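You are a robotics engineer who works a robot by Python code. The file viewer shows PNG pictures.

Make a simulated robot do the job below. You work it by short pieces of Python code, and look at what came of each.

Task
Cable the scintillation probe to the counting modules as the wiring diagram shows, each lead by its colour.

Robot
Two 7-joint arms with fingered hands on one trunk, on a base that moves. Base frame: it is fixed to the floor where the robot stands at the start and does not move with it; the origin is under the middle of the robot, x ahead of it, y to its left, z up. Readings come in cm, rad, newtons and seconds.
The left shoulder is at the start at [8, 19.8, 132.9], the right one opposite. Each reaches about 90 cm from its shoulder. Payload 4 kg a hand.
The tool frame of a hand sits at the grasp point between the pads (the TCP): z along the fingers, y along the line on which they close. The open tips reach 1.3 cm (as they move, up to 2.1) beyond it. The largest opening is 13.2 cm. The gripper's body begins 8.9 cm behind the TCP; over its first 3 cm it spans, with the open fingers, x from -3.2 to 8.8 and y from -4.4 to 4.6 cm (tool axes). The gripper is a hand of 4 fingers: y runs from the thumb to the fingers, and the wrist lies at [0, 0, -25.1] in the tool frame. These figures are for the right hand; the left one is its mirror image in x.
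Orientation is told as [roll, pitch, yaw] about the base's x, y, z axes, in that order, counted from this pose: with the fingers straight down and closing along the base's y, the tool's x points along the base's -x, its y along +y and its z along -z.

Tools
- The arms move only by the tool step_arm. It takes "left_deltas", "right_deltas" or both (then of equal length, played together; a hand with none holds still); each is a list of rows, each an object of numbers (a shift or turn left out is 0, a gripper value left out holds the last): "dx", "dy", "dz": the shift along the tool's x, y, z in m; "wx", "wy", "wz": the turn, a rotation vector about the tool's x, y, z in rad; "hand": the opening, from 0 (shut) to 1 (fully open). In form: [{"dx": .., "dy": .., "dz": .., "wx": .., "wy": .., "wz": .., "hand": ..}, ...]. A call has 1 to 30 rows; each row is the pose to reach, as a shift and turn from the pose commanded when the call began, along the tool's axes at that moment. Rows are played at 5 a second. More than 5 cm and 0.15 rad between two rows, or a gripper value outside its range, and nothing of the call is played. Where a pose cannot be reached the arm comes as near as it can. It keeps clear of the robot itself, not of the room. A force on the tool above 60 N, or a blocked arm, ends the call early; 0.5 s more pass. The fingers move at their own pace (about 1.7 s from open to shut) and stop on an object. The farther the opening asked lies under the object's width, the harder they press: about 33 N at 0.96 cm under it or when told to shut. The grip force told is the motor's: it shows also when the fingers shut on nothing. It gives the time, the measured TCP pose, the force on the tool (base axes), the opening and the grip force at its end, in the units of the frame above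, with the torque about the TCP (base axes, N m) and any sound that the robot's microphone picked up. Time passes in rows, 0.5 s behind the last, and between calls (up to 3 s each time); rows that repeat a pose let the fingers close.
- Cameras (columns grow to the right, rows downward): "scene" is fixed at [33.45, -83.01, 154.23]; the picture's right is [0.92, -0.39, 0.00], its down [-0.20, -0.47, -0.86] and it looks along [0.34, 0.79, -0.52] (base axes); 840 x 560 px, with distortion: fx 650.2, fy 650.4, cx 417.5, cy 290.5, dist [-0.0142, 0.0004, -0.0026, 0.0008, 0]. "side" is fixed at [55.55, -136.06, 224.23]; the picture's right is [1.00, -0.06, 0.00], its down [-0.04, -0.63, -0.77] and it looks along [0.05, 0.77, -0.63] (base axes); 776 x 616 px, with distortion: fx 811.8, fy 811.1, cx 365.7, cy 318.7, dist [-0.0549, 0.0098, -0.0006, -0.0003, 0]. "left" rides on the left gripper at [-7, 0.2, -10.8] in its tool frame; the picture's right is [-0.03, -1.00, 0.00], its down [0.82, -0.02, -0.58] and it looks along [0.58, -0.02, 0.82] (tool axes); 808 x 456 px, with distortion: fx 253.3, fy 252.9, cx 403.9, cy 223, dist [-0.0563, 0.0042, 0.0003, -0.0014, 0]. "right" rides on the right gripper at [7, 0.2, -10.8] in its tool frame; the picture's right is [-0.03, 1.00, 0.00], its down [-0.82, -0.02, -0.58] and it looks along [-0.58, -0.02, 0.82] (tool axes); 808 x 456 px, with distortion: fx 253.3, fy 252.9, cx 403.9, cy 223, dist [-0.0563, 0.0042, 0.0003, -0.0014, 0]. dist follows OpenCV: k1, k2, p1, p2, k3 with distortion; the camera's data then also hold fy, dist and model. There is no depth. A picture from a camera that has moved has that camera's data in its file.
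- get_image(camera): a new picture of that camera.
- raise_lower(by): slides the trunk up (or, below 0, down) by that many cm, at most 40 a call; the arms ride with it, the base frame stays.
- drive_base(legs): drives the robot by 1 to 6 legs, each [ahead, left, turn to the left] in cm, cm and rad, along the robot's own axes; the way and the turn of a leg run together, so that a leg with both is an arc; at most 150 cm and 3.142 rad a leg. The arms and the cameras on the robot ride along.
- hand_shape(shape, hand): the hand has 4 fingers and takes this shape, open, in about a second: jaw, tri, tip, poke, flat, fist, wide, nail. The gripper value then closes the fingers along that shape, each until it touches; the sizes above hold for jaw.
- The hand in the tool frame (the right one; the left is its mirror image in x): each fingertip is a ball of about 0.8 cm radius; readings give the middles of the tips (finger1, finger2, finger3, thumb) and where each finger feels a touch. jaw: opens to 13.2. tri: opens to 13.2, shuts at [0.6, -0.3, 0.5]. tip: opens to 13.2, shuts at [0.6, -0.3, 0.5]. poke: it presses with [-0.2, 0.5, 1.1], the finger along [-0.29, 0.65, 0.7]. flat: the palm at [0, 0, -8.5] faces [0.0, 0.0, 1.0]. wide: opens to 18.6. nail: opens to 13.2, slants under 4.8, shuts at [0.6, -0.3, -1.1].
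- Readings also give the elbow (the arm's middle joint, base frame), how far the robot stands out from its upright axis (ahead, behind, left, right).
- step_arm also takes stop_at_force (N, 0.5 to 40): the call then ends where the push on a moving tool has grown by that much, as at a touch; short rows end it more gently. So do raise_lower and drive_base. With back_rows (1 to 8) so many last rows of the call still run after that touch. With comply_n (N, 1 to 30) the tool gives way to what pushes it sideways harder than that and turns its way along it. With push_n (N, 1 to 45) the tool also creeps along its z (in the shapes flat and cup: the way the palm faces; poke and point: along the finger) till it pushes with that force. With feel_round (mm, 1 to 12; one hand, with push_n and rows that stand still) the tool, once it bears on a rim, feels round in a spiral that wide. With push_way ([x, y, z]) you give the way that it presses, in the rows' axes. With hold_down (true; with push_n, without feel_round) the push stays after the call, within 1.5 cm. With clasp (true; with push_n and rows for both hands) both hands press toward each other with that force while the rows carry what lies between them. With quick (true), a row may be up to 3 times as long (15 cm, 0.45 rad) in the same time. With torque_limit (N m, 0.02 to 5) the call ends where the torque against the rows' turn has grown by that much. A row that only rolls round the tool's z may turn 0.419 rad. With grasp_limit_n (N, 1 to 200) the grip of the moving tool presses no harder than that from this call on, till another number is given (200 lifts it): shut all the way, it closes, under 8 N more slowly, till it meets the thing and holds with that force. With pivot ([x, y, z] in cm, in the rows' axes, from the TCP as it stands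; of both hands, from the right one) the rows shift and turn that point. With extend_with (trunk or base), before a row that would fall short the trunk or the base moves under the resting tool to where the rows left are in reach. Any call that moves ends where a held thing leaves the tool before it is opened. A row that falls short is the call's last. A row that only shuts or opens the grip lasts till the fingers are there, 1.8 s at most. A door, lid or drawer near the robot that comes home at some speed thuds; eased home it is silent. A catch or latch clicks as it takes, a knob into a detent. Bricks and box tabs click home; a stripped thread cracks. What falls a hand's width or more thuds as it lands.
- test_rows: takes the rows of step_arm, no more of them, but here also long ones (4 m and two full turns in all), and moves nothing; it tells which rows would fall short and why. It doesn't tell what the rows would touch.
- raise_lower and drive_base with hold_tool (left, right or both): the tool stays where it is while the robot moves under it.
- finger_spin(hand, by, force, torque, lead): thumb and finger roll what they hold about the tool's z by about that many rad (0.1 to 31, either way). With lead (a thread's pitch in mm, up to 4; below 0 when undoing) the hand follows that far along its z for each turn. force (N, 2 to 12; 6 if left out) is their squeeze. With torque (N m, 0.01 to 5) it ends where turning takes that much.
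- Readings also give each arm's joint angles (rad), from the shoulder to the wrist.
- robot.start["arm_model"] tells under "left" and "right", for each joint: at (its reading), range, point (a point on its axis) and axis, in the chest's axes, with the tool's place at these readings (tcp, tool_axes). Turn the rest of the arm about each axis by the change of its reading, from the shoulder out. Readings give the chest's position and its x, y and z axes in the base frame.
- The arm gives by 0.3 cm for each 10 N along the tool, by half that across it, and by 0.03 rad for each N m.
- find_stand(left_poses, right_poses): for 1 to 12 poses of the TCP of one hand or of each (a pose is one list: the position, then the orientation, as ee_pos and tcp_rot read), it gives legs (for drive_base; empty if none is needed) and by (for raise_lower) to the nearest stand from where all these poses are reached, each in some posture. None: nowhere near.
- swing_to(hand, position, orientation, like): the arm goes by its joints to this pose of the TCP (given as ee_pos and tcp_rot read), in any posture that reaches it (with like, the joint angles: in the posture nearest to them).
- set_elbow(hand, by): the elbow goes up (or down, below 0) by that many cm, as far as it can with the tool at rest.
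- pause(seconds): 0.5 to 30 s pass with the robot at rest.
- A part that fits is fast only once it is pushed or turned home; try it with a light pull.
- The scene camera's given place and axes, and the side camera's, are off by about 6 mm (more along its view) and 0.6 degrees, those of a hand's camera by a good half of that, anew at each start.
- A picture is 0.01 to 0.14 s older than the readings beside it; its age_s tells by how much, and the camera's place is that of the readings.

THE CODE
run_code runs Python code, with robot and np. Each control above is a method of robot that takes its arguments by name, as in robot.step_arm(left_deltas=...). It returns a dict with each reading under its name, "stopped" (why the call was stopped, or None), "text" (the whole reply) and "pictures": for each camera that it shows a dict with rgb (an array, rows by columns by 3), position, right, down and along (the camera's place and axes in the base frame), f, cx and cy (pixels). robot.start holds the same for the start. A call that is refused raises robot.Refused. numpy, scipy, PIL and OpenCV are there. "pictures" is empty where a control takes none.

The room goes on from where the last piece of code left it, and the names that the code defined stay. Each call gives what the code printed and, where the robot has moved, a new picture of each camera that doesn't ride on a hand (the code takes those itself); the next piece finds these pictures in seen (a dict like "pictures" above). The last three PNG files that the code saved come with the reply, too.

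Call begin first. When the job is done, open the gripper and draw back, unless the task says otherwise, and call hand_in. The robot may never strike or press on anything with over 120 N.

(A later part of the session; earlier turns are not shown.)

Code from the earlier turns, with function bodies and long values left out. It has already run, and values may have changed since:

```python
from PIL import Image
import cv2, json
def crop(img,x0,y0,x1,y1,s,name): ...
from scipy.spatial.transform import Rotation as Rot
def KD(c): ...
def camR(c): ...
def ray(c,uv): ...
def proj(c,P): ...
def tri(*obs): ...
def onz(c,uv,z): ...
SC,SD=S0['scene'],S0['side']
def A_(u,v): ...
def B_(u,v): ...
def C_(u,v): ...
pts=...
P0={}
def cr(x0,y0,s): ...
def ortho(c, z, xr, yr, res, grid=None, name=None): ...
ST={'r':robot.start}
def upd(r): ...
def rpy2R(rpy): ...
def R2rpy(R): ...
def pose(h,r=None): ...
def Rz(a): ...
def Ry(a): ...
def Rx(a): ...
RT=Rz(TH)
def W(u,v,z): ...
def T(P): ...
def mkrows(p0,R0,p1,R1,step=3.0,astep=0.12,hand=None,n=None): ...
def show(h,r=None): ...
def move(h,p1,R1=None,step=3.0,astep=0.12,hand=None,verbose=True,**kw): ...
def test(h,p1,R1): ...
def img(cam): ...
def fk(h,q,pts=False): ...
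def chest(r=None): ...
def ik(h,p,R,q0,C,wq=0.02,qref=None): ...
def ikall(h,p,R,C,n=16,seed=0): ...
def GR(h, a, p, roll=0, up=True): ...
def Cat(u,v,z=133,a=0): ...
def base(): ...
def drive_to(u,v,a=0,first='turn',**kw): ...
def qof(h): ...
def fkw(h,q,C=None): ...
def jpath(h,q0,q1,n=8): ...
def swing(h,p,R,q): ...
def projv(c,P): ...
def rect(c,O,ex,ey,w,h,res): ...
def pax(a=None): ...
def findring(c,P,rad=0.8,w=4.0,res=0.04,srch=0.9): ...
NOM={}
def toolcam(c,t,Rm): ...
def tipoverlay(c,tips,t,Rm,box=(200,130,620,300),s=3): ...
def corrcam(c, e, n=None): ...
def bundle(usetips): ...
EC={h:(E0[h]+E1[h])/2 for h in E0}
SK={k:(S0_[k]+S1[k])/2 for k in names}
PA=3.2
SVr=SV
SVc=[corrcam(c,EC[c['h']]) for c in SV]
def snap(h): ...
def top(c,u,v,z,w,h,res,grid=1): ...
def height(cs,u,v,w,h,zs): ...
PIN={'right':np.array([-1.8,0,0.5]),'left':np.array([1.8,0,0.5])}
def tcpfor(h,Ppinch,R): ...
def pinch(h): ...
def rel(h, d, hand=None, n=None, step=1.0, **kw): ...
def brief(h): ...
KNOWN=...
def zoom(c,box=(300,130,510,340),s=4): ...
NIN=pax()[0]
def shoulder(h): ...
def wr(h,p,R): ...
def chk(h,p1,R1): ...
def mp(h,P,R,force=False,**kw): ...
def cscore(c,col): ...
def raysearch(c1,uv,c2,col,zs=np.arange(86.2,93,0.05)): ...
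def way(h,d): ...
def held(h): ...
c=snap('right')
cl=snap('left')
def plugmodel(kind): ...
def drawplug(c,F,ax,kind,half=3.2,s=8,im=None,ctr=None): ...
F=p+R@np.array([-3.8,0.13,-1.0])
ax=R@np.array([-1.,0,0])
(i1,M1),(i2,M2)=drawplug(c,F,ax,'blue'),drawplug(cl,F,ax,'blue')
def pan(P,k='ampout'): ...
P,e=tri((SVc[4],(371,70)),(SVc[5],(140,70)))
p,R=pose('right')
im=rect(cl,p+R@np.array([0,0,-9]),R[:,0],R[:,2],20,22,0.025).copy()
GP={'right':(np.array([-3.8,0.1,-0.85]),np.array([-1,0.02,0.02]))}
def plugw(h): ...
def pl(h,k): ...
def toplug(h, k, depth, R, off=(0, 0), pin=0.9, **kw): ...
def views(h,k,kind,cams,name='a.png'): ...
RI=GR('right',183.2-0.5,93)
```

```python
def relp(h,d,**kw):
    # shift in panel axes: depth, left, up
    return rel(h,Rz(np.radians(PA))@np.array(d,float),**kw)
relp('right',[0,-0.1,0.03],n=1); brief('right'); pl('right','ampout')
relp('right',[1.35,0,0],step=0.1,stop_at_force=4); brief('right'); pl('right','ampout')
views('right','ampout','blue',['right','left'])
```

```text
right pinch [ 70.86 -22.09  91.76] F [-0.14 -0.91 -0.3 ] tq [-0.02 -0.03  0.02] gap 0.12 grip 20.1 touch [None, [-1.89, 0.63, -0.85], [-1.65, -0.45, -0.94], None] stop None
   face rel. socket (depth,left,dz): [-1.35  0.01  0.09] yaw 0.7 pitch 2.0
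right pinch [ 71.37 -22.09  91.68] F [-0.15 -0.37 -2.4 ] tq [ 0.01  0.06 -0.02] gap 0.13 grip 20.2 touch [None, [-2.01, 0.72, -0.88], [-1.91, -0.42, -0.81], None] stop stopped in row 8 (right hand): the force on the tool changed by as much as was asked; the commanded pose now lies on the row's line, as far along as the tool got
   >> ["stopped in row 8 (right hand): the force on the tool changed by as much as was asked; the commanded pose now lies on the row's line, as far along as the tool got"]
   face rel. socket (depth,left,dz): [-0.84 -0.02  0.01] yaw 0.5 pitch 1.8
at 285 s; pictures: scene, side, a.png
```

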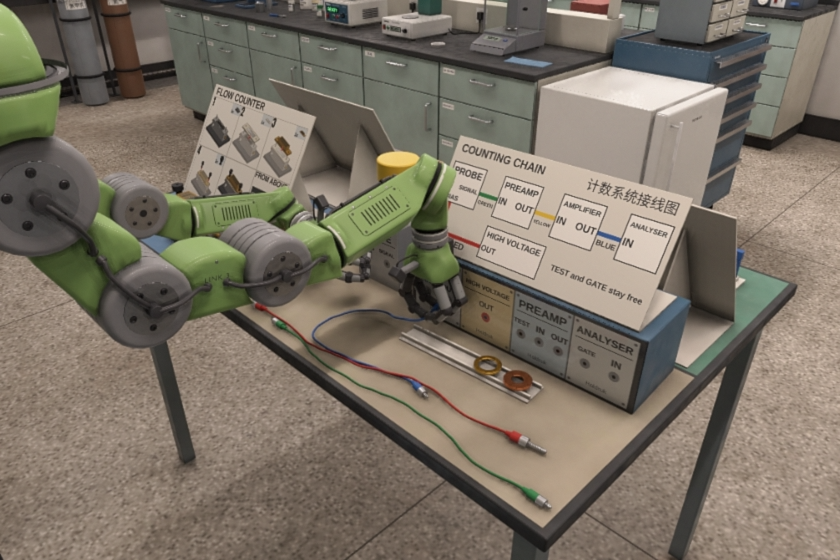

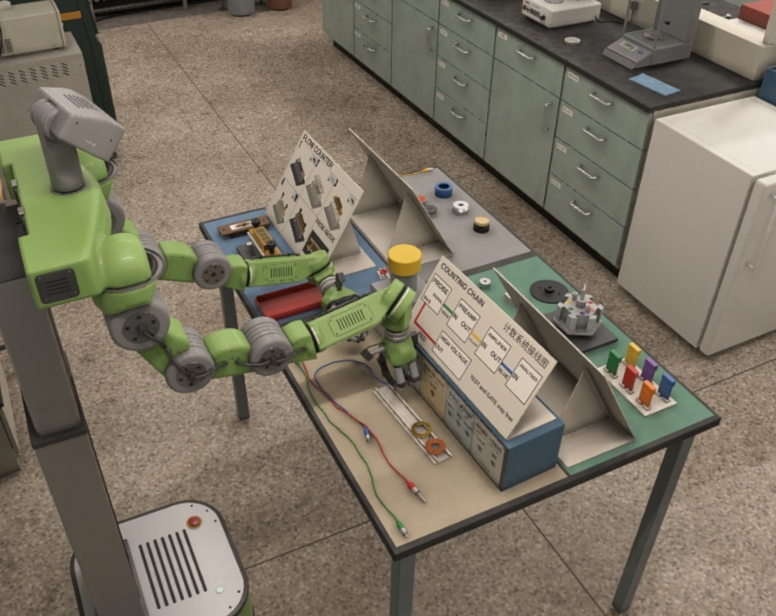

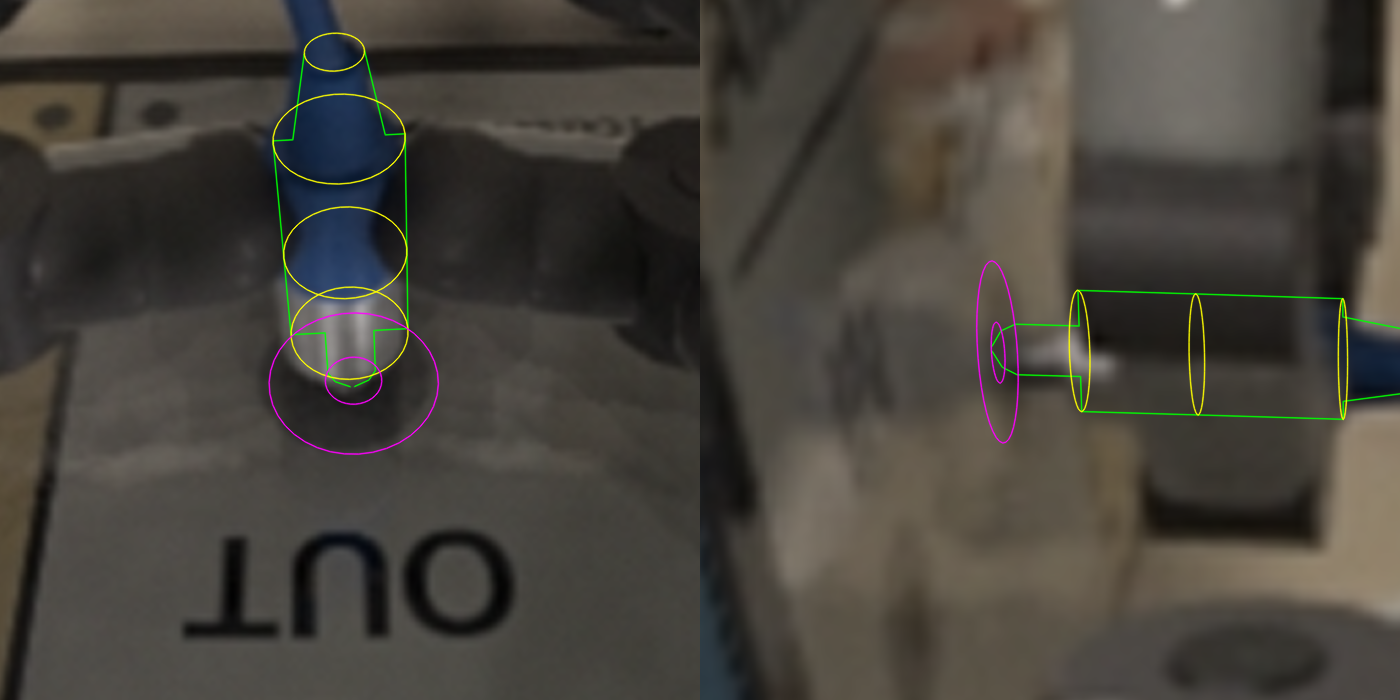

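```python
def still(h,n=4):
    upd(robot.step_arm(**{h+'_deltas':[{}]*n})); brief(h)
relp('right',[0,-0.03,-0.12],n=2); still('right'); pl('right','ampout')
relp('right',[0.9,0,0],step=0.08,stop_at_force=6); brief('right'); still('right'); pl('right','ampout')
views('right','ampout','blue',['right','left'])
```

```text
right pinch [ 71.37 -22.1   91.66] F [-0.36  0.46 -0.5 ] tq [ 0.01  0.04 -0.02] gap 0.13 grip 19.4 touch [None, [-2.06, 0.72, -0.92], [-1.86, -0.37, -0.91], None] stop None
   face rel. socket (depth,left,dz): [-0.84 -0.02 -0.01] yaw 0.7 pitch 1.8
right pinch [ 71.39 -22.15  91.55] F [-0.23  0.52 -0.3 ] tq [-0.01  0.03 -0.01] gap 0.13 grip 20.5 touch [None, [-1.88, 0.68, -0.94], [-1.73, -0.35, -0.88], None] stop stopped in row 7 (right hand): the force on the tool changed by as much as was asked; the commanded pose now lies on the row's line, as far along as the tool got
   >> ["stopped in row 7 (right hand): the force on the tool changed by as much as was asked; the commanded pose now lies on the row's line, as far along as the tool got"]
right pinch [ 71.38 -22.19  91.59] F [-2.87  0.9  -1.6 ] tq [0.01 0.02 0.06] gap 0.13 grip 20.5 touch [None, [-1.99, 0.64, -0.9], [-1.79, -0.37, -0.92], None] stop None
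   face rel. socket (depth,left,dz): [-0.83 -0.12 -0.08] yaw 0.7 pitch 1.9
at 289 s; pictures: scene, side, a.png
```

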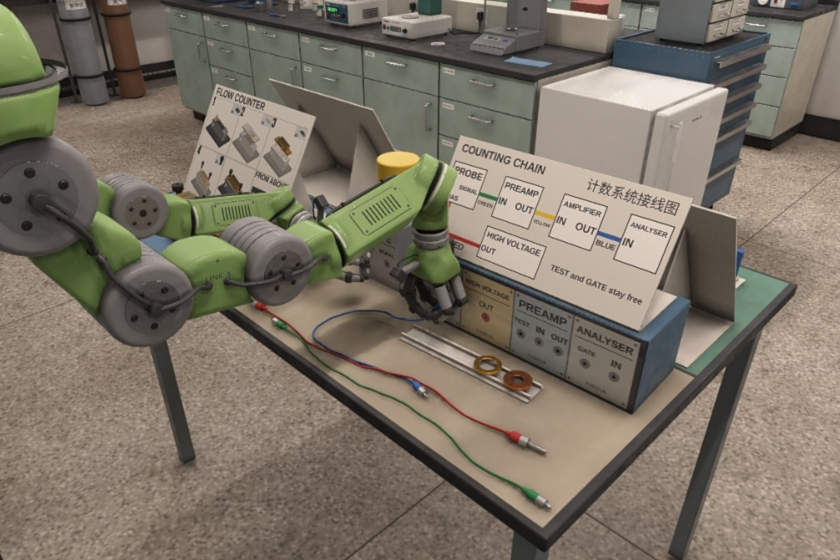

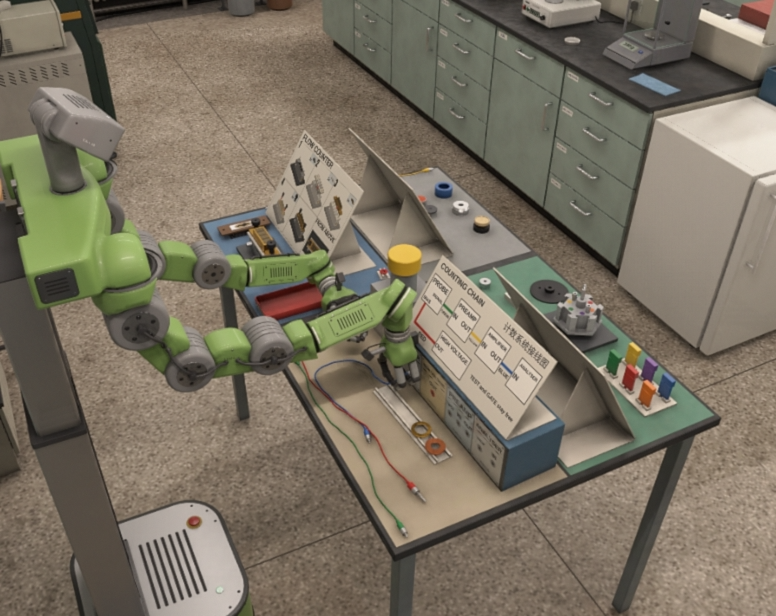

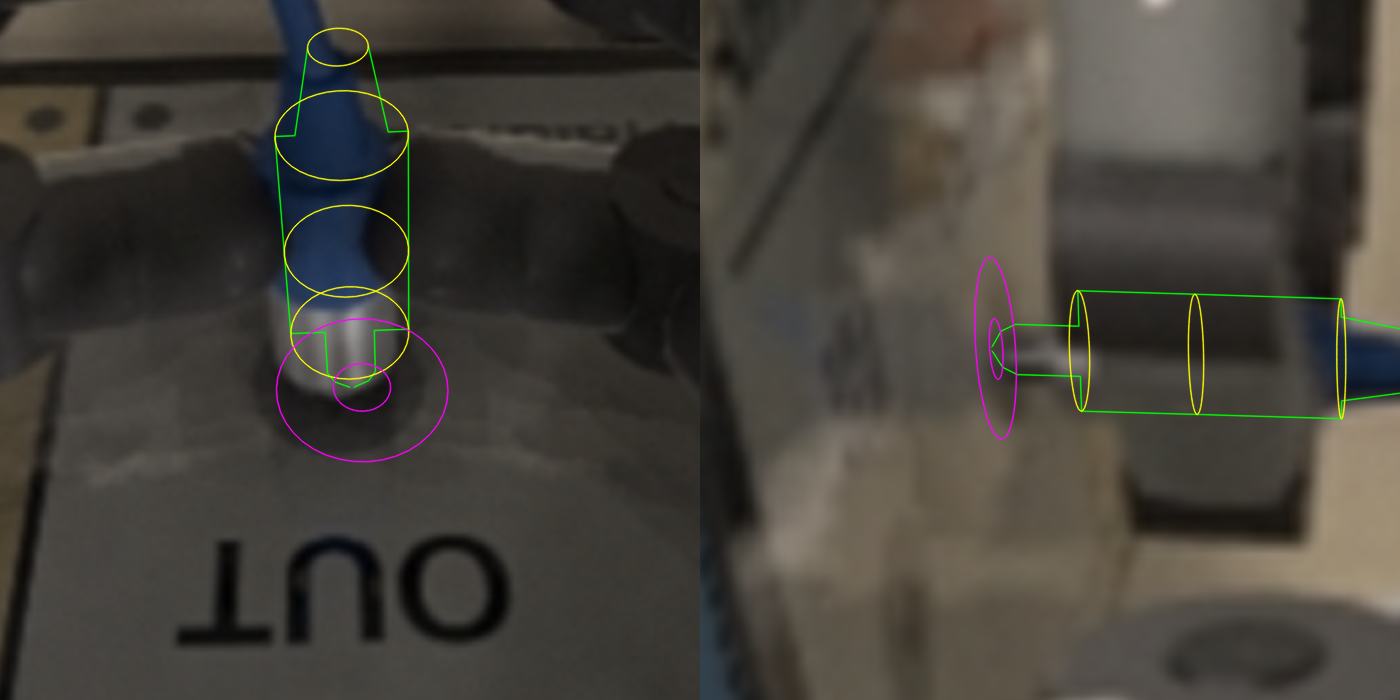

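```python
def camtool(c):
    h=c['h']; d=corrcam(toolcam(SVr[0],*NOM[h]),EC[h]); t=d['position']; Rm=camR(d).T
    R=camR(c).T@Rm.T; return c['position']-R@t,R
for i in range(3):
    c=snap('right'); p,R=camtool(c); print('cam-implied pinch',T(p+R@PIN['right']),'reading',T(pinch('right')), np.degrees(Rot.from_matrix(R@pose('right')[1].T).as_rotvec()@RT))
    upd(robot.pause(seconds=1)); brief('right')
print(ST['r']['text'])
views('right','ampout','blue',['right','left'])
Image.fromarray(np.hstack([zoom(ST['c_right'],(330,200,480,350),5),zoom(ST['c_left'],(270,60,420,210),5)])).save('b.png')
```

```text
cam-implied pinch [ 71.52 -22.53  91.54] reading [ 71.38 -22.19  91.59] [ 0.05 -0.01  0.14]
right pinch [ 71.57 -22.16  91.53] F [-3.47  2.11 -0.7 ] tq [-0.03  0.01  0.07] gap 0.13 grip 20.1 touch [None, [-1.98, 0.72, -0.89], [-1.79, -0.42, -0.89], None] stop None
cam-implied pinch [ 71.52 -22.53  91.55] reading [ 71.57 -22.16  91.53] [ 0.05 -0.01  0.14]
right pinch [ 71.56 -22.13  91.51] F [-3.14  0.47 -1.3 ] tq [0.01 0.01 0.  ] gap 0.13 grip 19.9 touch [None, [-2.01, 0.73, -0.87], [-1.76, -0.44, -0.95], None] stop None
cam-implied pinch [ 71.53 -22.49  91.52] reading [ 71.56 -22.13  91.51] [ 0.06 -0.11  0.04]
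right pinch [ 71.56 -22.12  91.51] F [-2.77  0.87 -1.3 ] tq [-0.03 -0.05 -0.01] gap 0.13 grip 19.9 touch [None, [-2.02, 0.68, -0.85], [-1.77, -0.39, -0.87], None] stop None
time: 292.3
left_ee_pos: [64.5, 17.78, 95.24]
left_tcp_rot: [0.008, -1.398, -1.172]
left_contact_force: [0.3, -0.8, 0.5]
left_mean force: [0.0, 0.06, -0.01]
left_wrist_torque: [-0.01, 0.0, -0.02]
left_finger_gap: 0.02
left_grasp_force: 5.1
left_shape: jaw
left_fingertips: [[-1.83, 0.33, 0.42], [1.82, 0.58, 0.59], [1.76, -0.64, 0.62], [-1.8, -0.73, 0.59]]
left_joint angles: [0.021, 0.475, 0.469, 0.422, 1.986, -1.841, 0.377]
left_elbow: [27.89, 29.25, 109.58]
right_ee_pos: [73.12, 4.68, 90.32]
right_tcp_rot: [0.0, -0.052, 0.419]
right_contact_force: [-2.9, -0.2, -1.3]
right_mean force: [-2.36, -1.18, -0.73]
right_wrist_torque: [-0.01, -0.06, -0.01]
right_finger_gap: 0.13
right_grasp_force: 19.9
right_shape: nail
right_fingertips: [[1.78, 0.44, -1.04], [-1.74, 1.28, -1.21], [-1.82, -0.97, -1.22], [1.85, -0.82, -1.0]]
right_touch: [-, [-2.02, 0.68, -0.85], [-1.77, -0.39, -0.87], -]
right_joint angles: [-0.007, 0.475, 0.728, 0.543, 0.714, -2.089, -0.901]
right_elbow: [43.11, -7.17, 114.07]
trunk travel left (down, up): [-72.4, 11.6]
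robot x, y, heading: [5.18, -0.57, 0.367]
stands out: [69.6, 27.5, 27.5, 27.5]
chest position: [5.99, -0.67, 131.5]
chest axes: [[0.9321, 0.3623, -0.003], [-0.3623, 0.9321, 0.0001], [0.0029, 0.001, 1.0]]
stops so far: 4
at 292 s; pictures: scene, side, a.png, b.png
```

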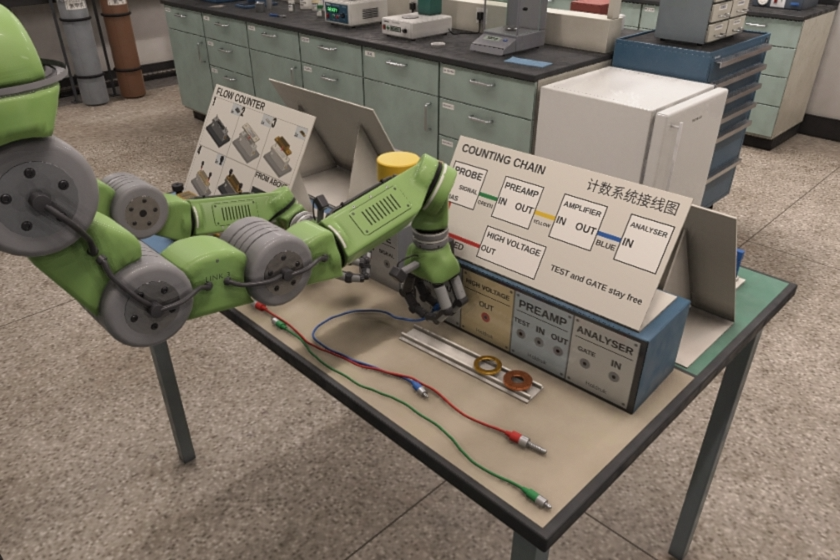

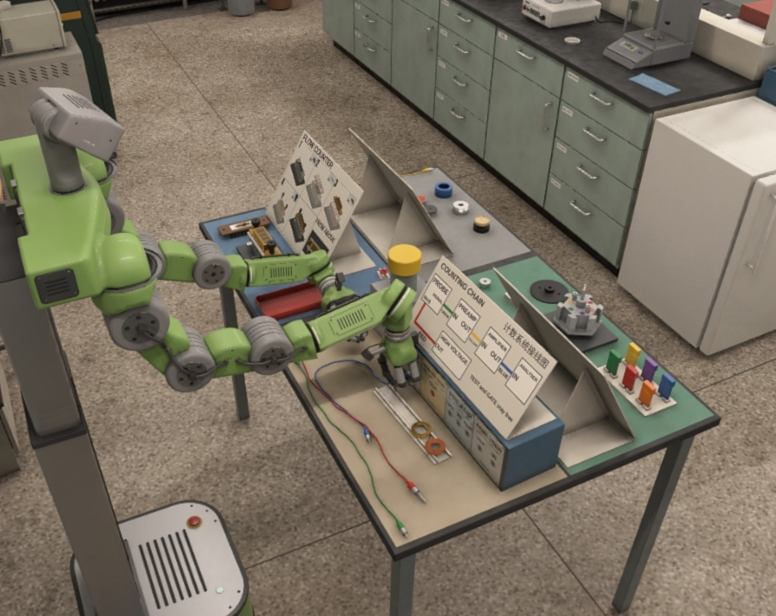

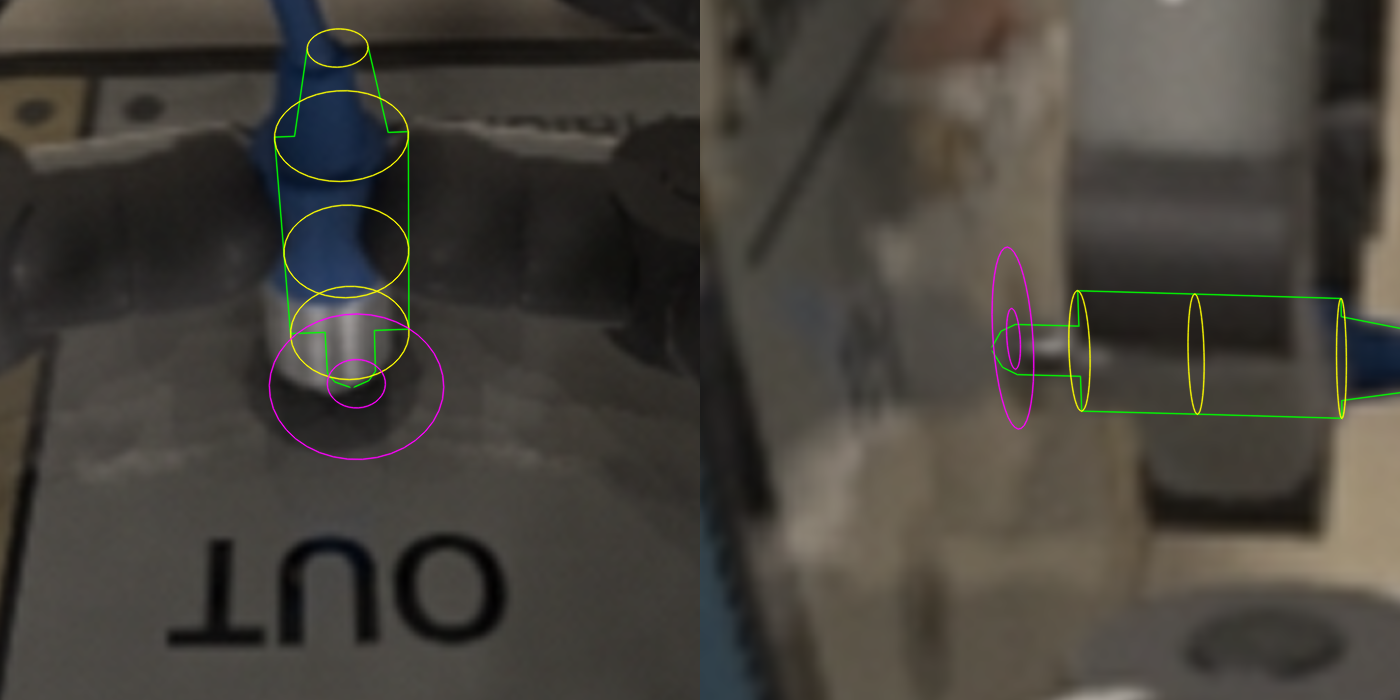

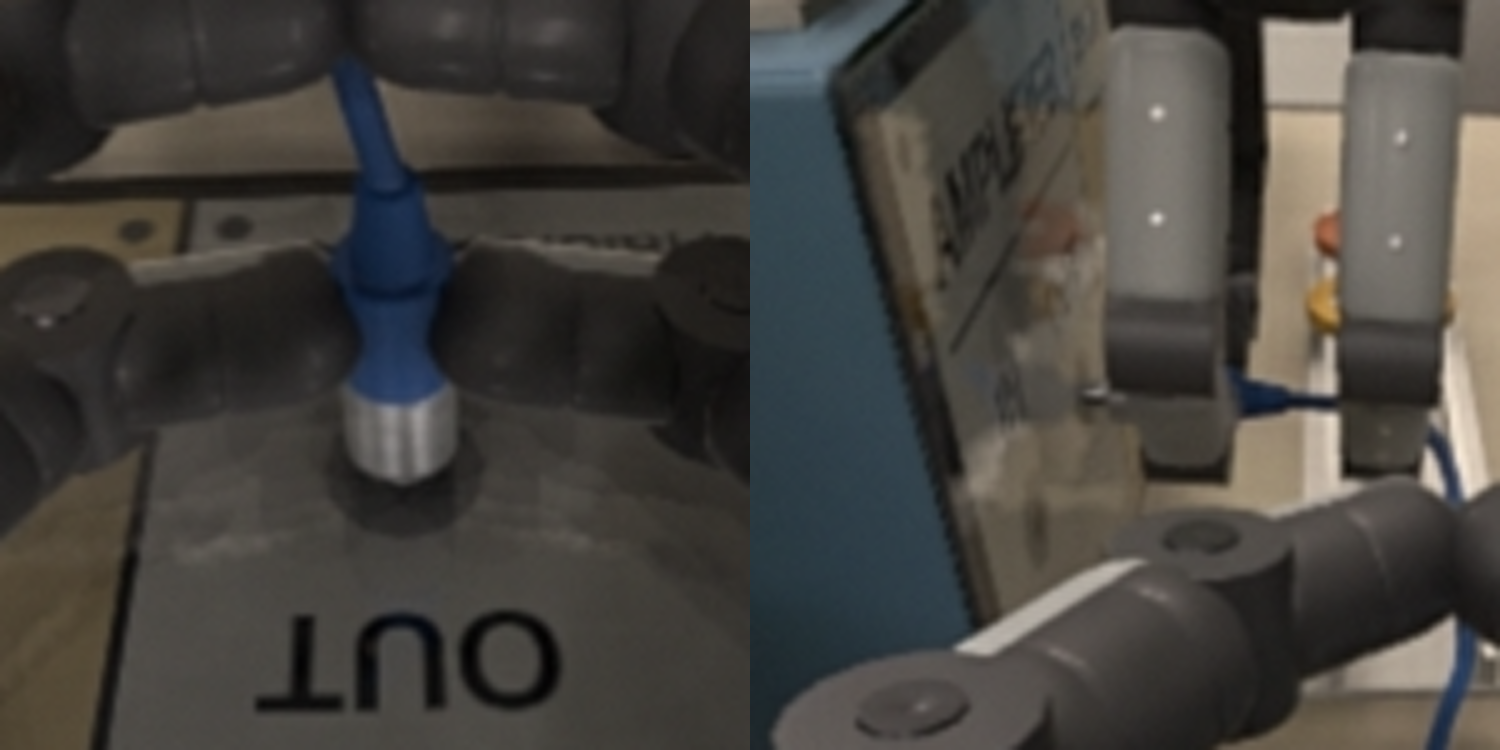

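```python
def wayN(h): return [float(x) for x in pose(h)[1].T@NIN]
def brief(h):
    r=ST['r']; mf=r.get(h+'_mean force')
    print(h,'pinch',T(pinch(h)),'F',T(r[h+'_contact_force']),('mean %s'%T(mf)) if mf is not None else '','gap',r[h+'_finger_gap'],'grip',r[h+'_grasp_force'],'touch',r.get(h+'_touch'),'STOP' if r['stopped'] else '')
    ex=[l[:230] for l in r['text'].split('\n') if l.split(':')[0] not in KNOWN and not l.startswith(('left_','right_'))]
    if ex: print('   >>',ex)
r=upd(robot.step_arm(right_deltas=[{}]*12,push_n=8,push_way=wayN('right'))); brief('right'); pl('right','ampout')
def two(h,box1=(330,200,480,350),box2=(270,60,420,210)):
    o='left' if h=='right' else 'right'
    ST['c_'+h]=snap(h); ST['c_'+o]=snap(o)
    Image.fromarray(np.hstack([zoom(ST['c_'+h],box1,5),zoom(ST['c_'+o],box2,5)])).save('b.png')
two('right')
```

```text
right pinch [ 71.61 -22.14  91.5 ] F [-7.74 -0.31  0.2 ] mean [-6.63  0.33 -0.86] gap 0.13 grip 20.1 touch [None, [-2.01, 0.62, -0.91], [-1.64, -0.38, -0.87], None] 
   face rel. socket (depth,left,dz): [-0.6  -0.08 -0.18] yaw 0.8 pitch 1.7
at 295 s; pictures: scene, side, b.png
```

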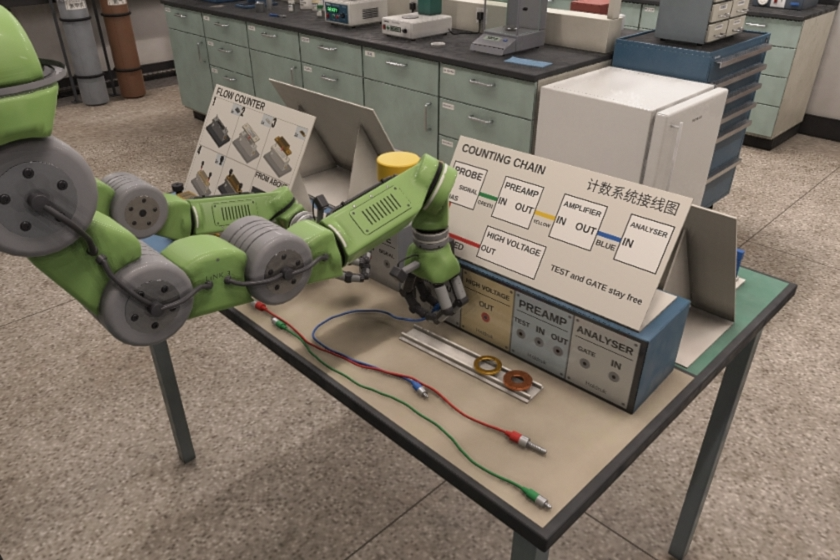

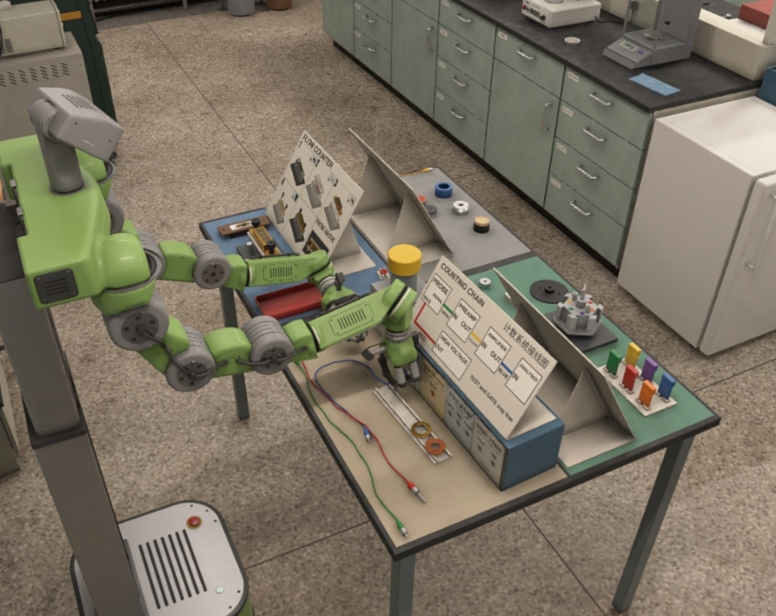

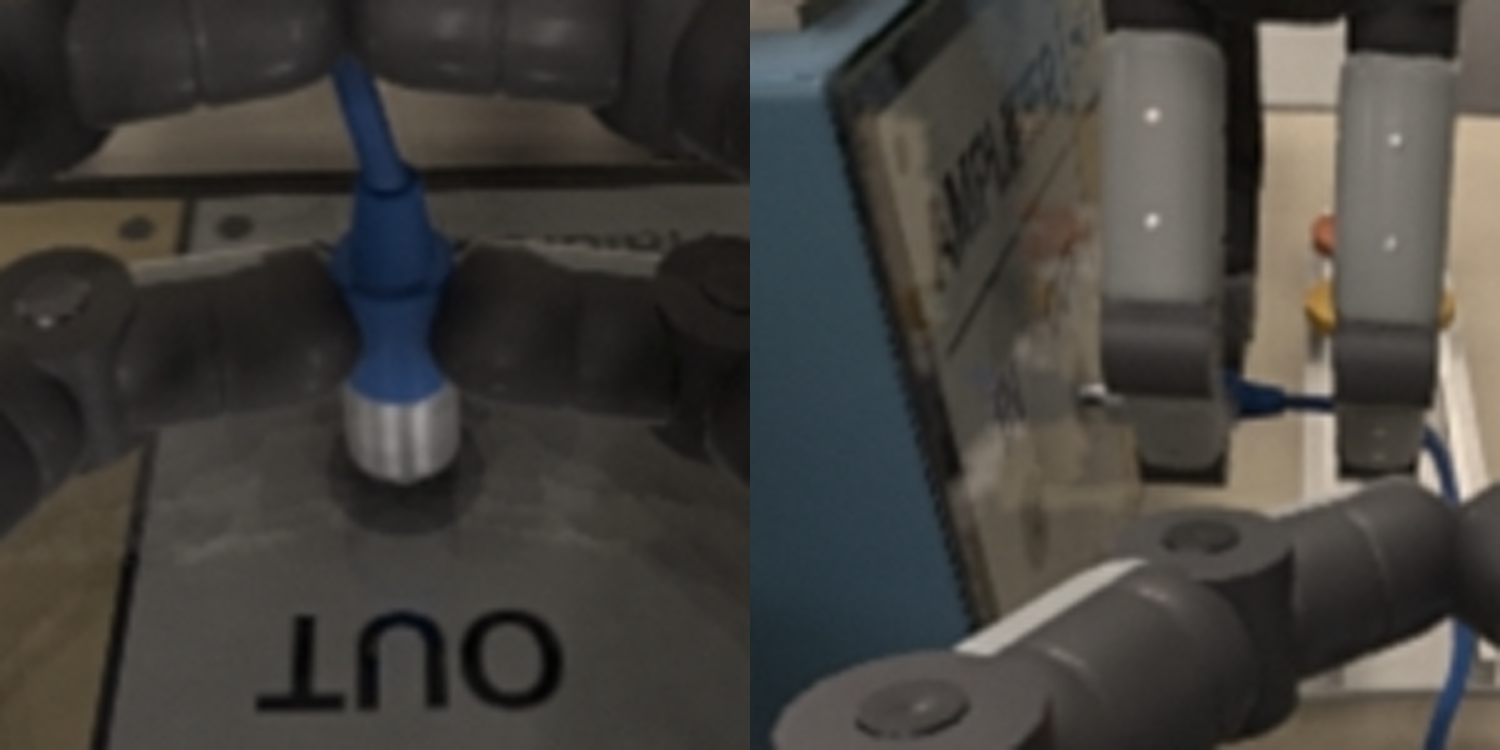

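```python
r=upd(robot.step_arm(right_deltas=[{}]*10,push_n=14,feel_round=3,push_way=wayN('right'))); brief('right'); pl('right','ampout'); print([l for l in r['text'].split('\n') if 'feel' in l or 'felt' in l or 'heard' in l or 'sank' in l])
two('right')
```

```text
right pinch [ 72.06 -22.08  91.65] F [-6.3   0.09  1.3 ] mean [-6.38 -0.29 -0.26] gap 0.09 grip 19.9 touch [None, [-1.88, 0.65, -0.98], [-1.89, -0.42, -0.92], None] STOP
   >> ['the right tool went since the first touch: [0.47, 0.34, -0.02]', 'heard: snap', 'stopped in row 10 (right hand): it sank and bears again, or is held from two sides; the commanded pose is now the measured one']
   face rel. socket (depth,left,dz): [-0.14 -0.08 -0.01] yaw -0.5 pitch 2.1
['heard: snap', 'stopped in row 10 (right hand): it sank and bears again, or is held from two sides; the commanded pose is now the measured one']
at 310 s; pictures: scene, side, b.png
```

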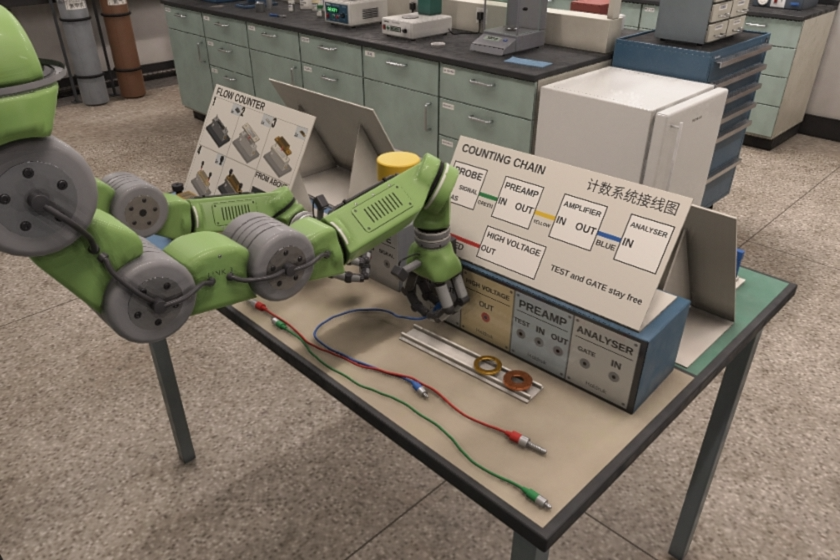

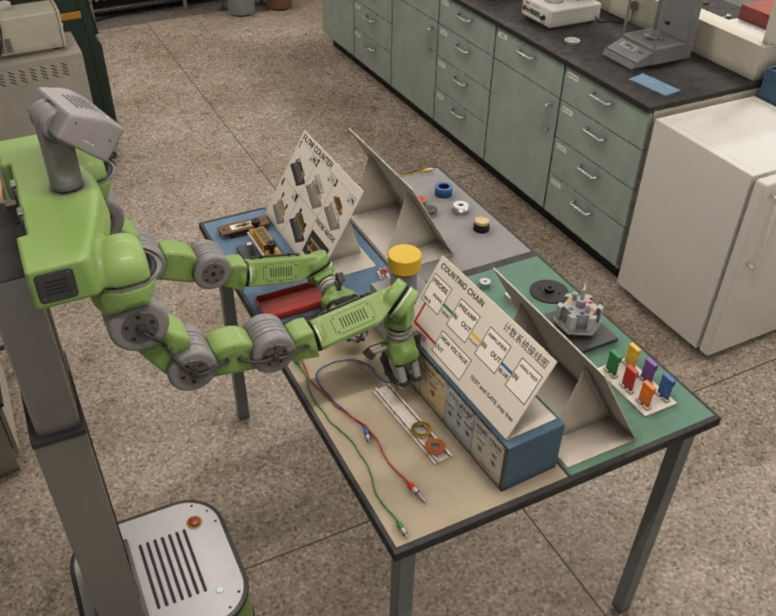

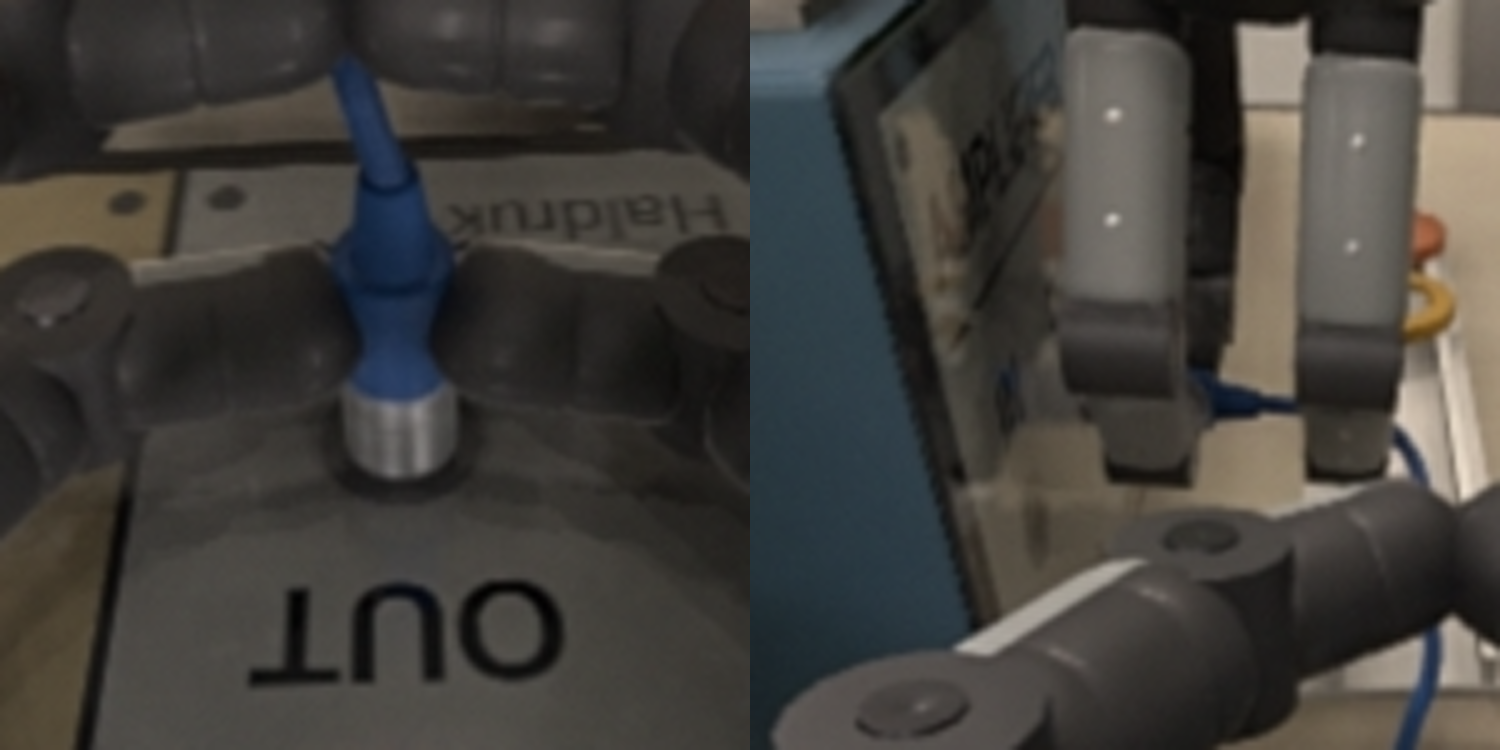

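```python
def pulltest(h,k,f=2.5):
    upd(robot.step_arm(**{h+'_deltas':[{}]*8},push_n=f,push_way=[-x for x in wayN(h)])); brief(h); pl(h,k)
pulltest('right','ampout')
r=upd(robot.step_arm(right_deltas=[{}]*6,push_n=2,push_way=wayN('right'))); brief('right')
r=upd(robot.step_arm(right_deltas=[{'hand':0.2}]*3)); brief('right'); print(r['right_fingertips'])
c1=snap('right')
relp('right',[-0.6,0,0],step=0.3); brief('right')
relp('right',[-0.5,0,3],step=0.6); brief('right')
relp('right',[-4,0,2],step=1); brief('right')
c2=snap('right'); cl=snap('left')
Image.fromarray(np.hstack([zoom(c1,(330,200,480,350),4),zoom(c2,(330,200,480,350),4),zoom(cl,(270,60,420,210),4)])).save('b.png')
```

```text
right pinch [ 72.26 -22.    91.58] F [1.29 1.65 0.1 ] mean [2.95 0.01 0.3 ] gap 0.09 grip 20.1 touch [None, [-1.87, 0.68, -0.89], [-1.77, -0.43, -0.8], None] 
   face rel. socket (depth,left,dz): [ 0.06 -0.01 -0.09] yaw -0.5 pitch 2.1
right pinch [ 72.28 -22.01  91.54] F [-2.35  0.59  1.7 ] mean [-1.75  0.58  1.39] gap 0.09 grip 19.9 touch [None, [-1.9, 0.7, -1.06], [-1.71, -0.41, -0.89], None] 
right pinch [ 72.14 -22.01  91.47] F [ 0.37 -0.15 -1.  ] mean [-0.88  0.04  0.31] gap 2.71 grip 0.0 touch None 
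[[1.77, 2.16, -1.07], [-1.7, 2.23, -1.18], [-1.79, -2.28, -1.08], [1.86, -2.03, -1.12]]
right pinch [ 71.56 -22.09  91.6 ] F [ 0.03  0.63 -0.3 ]  gap 2.71 grip 0.1 touch None 
right pinch [ 71.04 -22.05  94.45] F [ 0.71 -0.38  0.6 ]  gap 2.71 grip 0.0 touch None 
right pinch [ 67.08 -22.43  96.56] F [-0.1   0.57 -0.4 ]  gap 2.71 grip 0.0 touch None
at 318 s; pictures: scene, side, b.png
```

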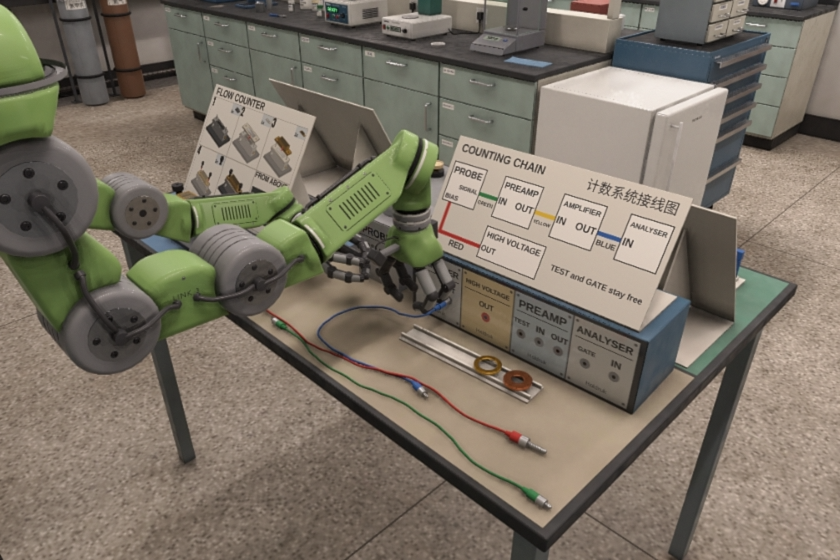

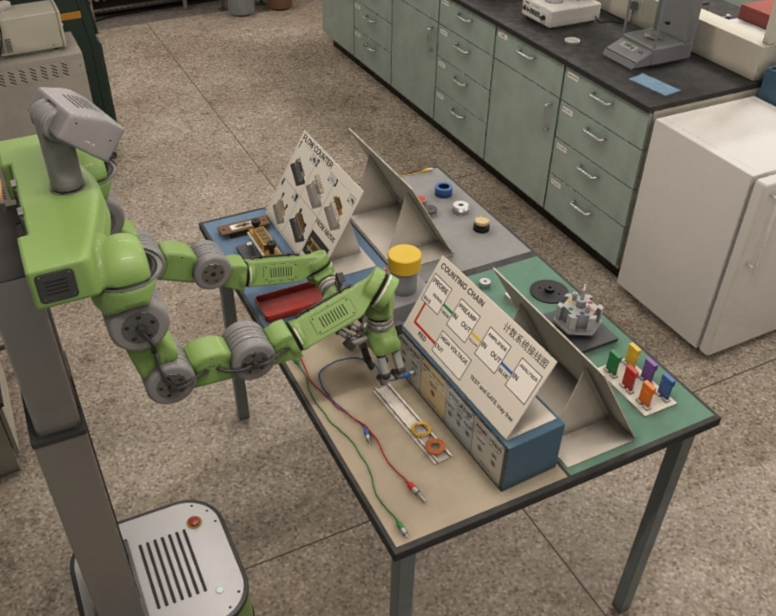

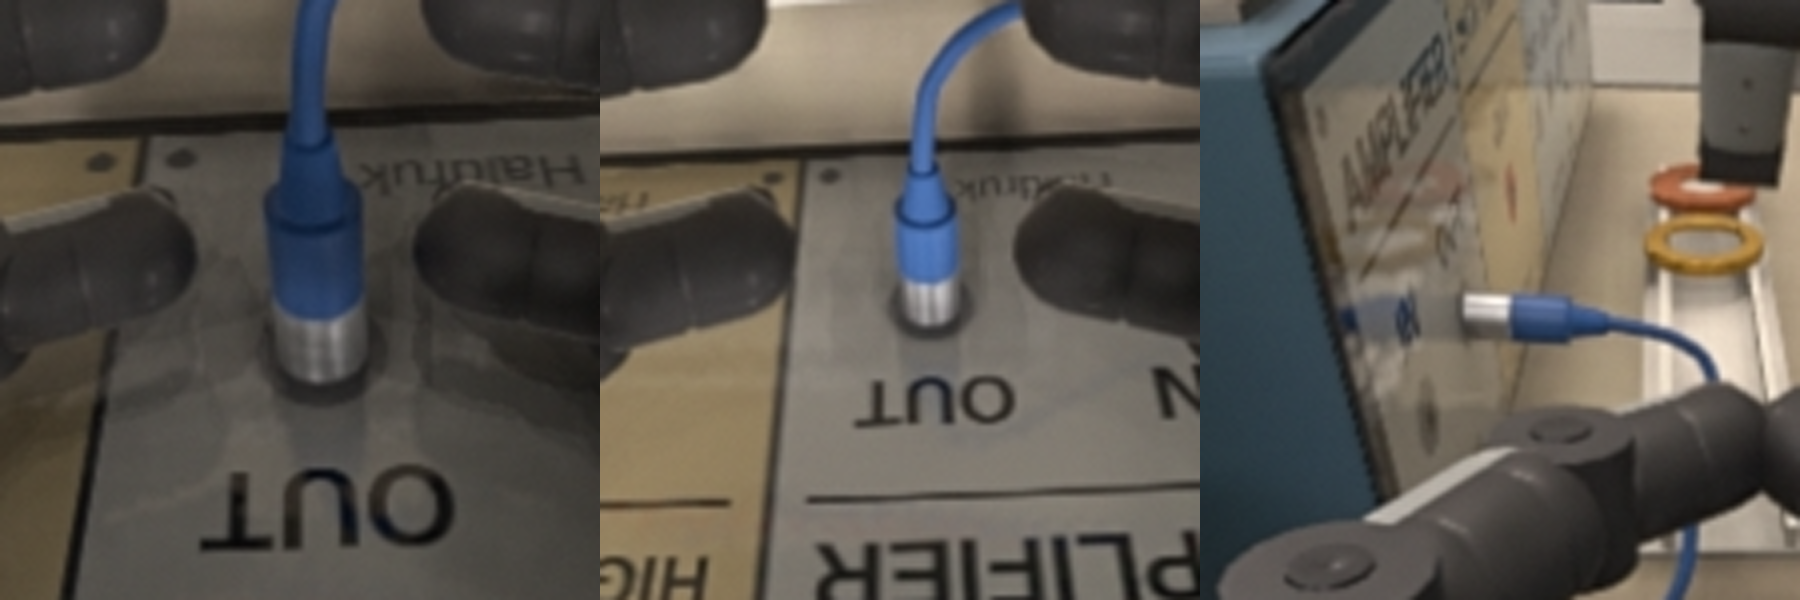

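```python
mp('left',(62,4,103),GR('left',-70,25),step=2)
upd(robot.step_arm(left_deltas=[{'hand':1.0}]))
mp('right',(64,-24,97),GR('right',170,90),step=2)
r=drive_to(2,-20,0)
brief('left');brief('right')
cl=snap('left')
mp('right',(59.5,-47,95),GR('right',96,90),step=2)
c=snap('right')
Image.fromarray(top(cl,60,-18,86.4,50,28,0.04,2)).save('a.png'); Image.fromarray(np.vstack([c['rgb'],cl['rgb']])).save('b.png')
```

```text
left pinch [ 61.89   4.13 103.15] F [-0.13 -0.06 -0.8 ]  gap 0.02 grip 4.7 touch None 
    q [0.199, -0.23, 1.189, 0.97, 1.74, -1.937, 1.016] reach 42 62
right pinch [ 63.98 -24.05  97.04] F [ 0.39 -0.37 -0.3 ]  gap 2.71 grip 0.0 touch None 
    q [0.023, 0.105, 1.26, 0.527, 0.927, -2.417, -0.492] reach 49 52
base [  2.05 -20.34] -0.3297446982118717 None [65.7, 27.5, 32.8, 28.4]
left pinch [ 59.33 -13.66 103.12] F [-0.3  -0.21  0.8 ]  gap 13.08 grip 0.1 touch None 
right pinch [ 61.3  -41.65  96.94] F [-0.25 -0.65 -0.2 ]  gap 2.71 grip 0.1 touch None 
right pinch [ 59.64 -46.81  95.06] F [0.2  0.78 0.3 ]  gap 2.71 grip 0.0 touch None 
    q [0.098, 0.084, 1.395, 0.291, 0.778, -2.204, 0.578] reach 49 51
at 328 s; pictures: scene, side, a.png, b.png
```

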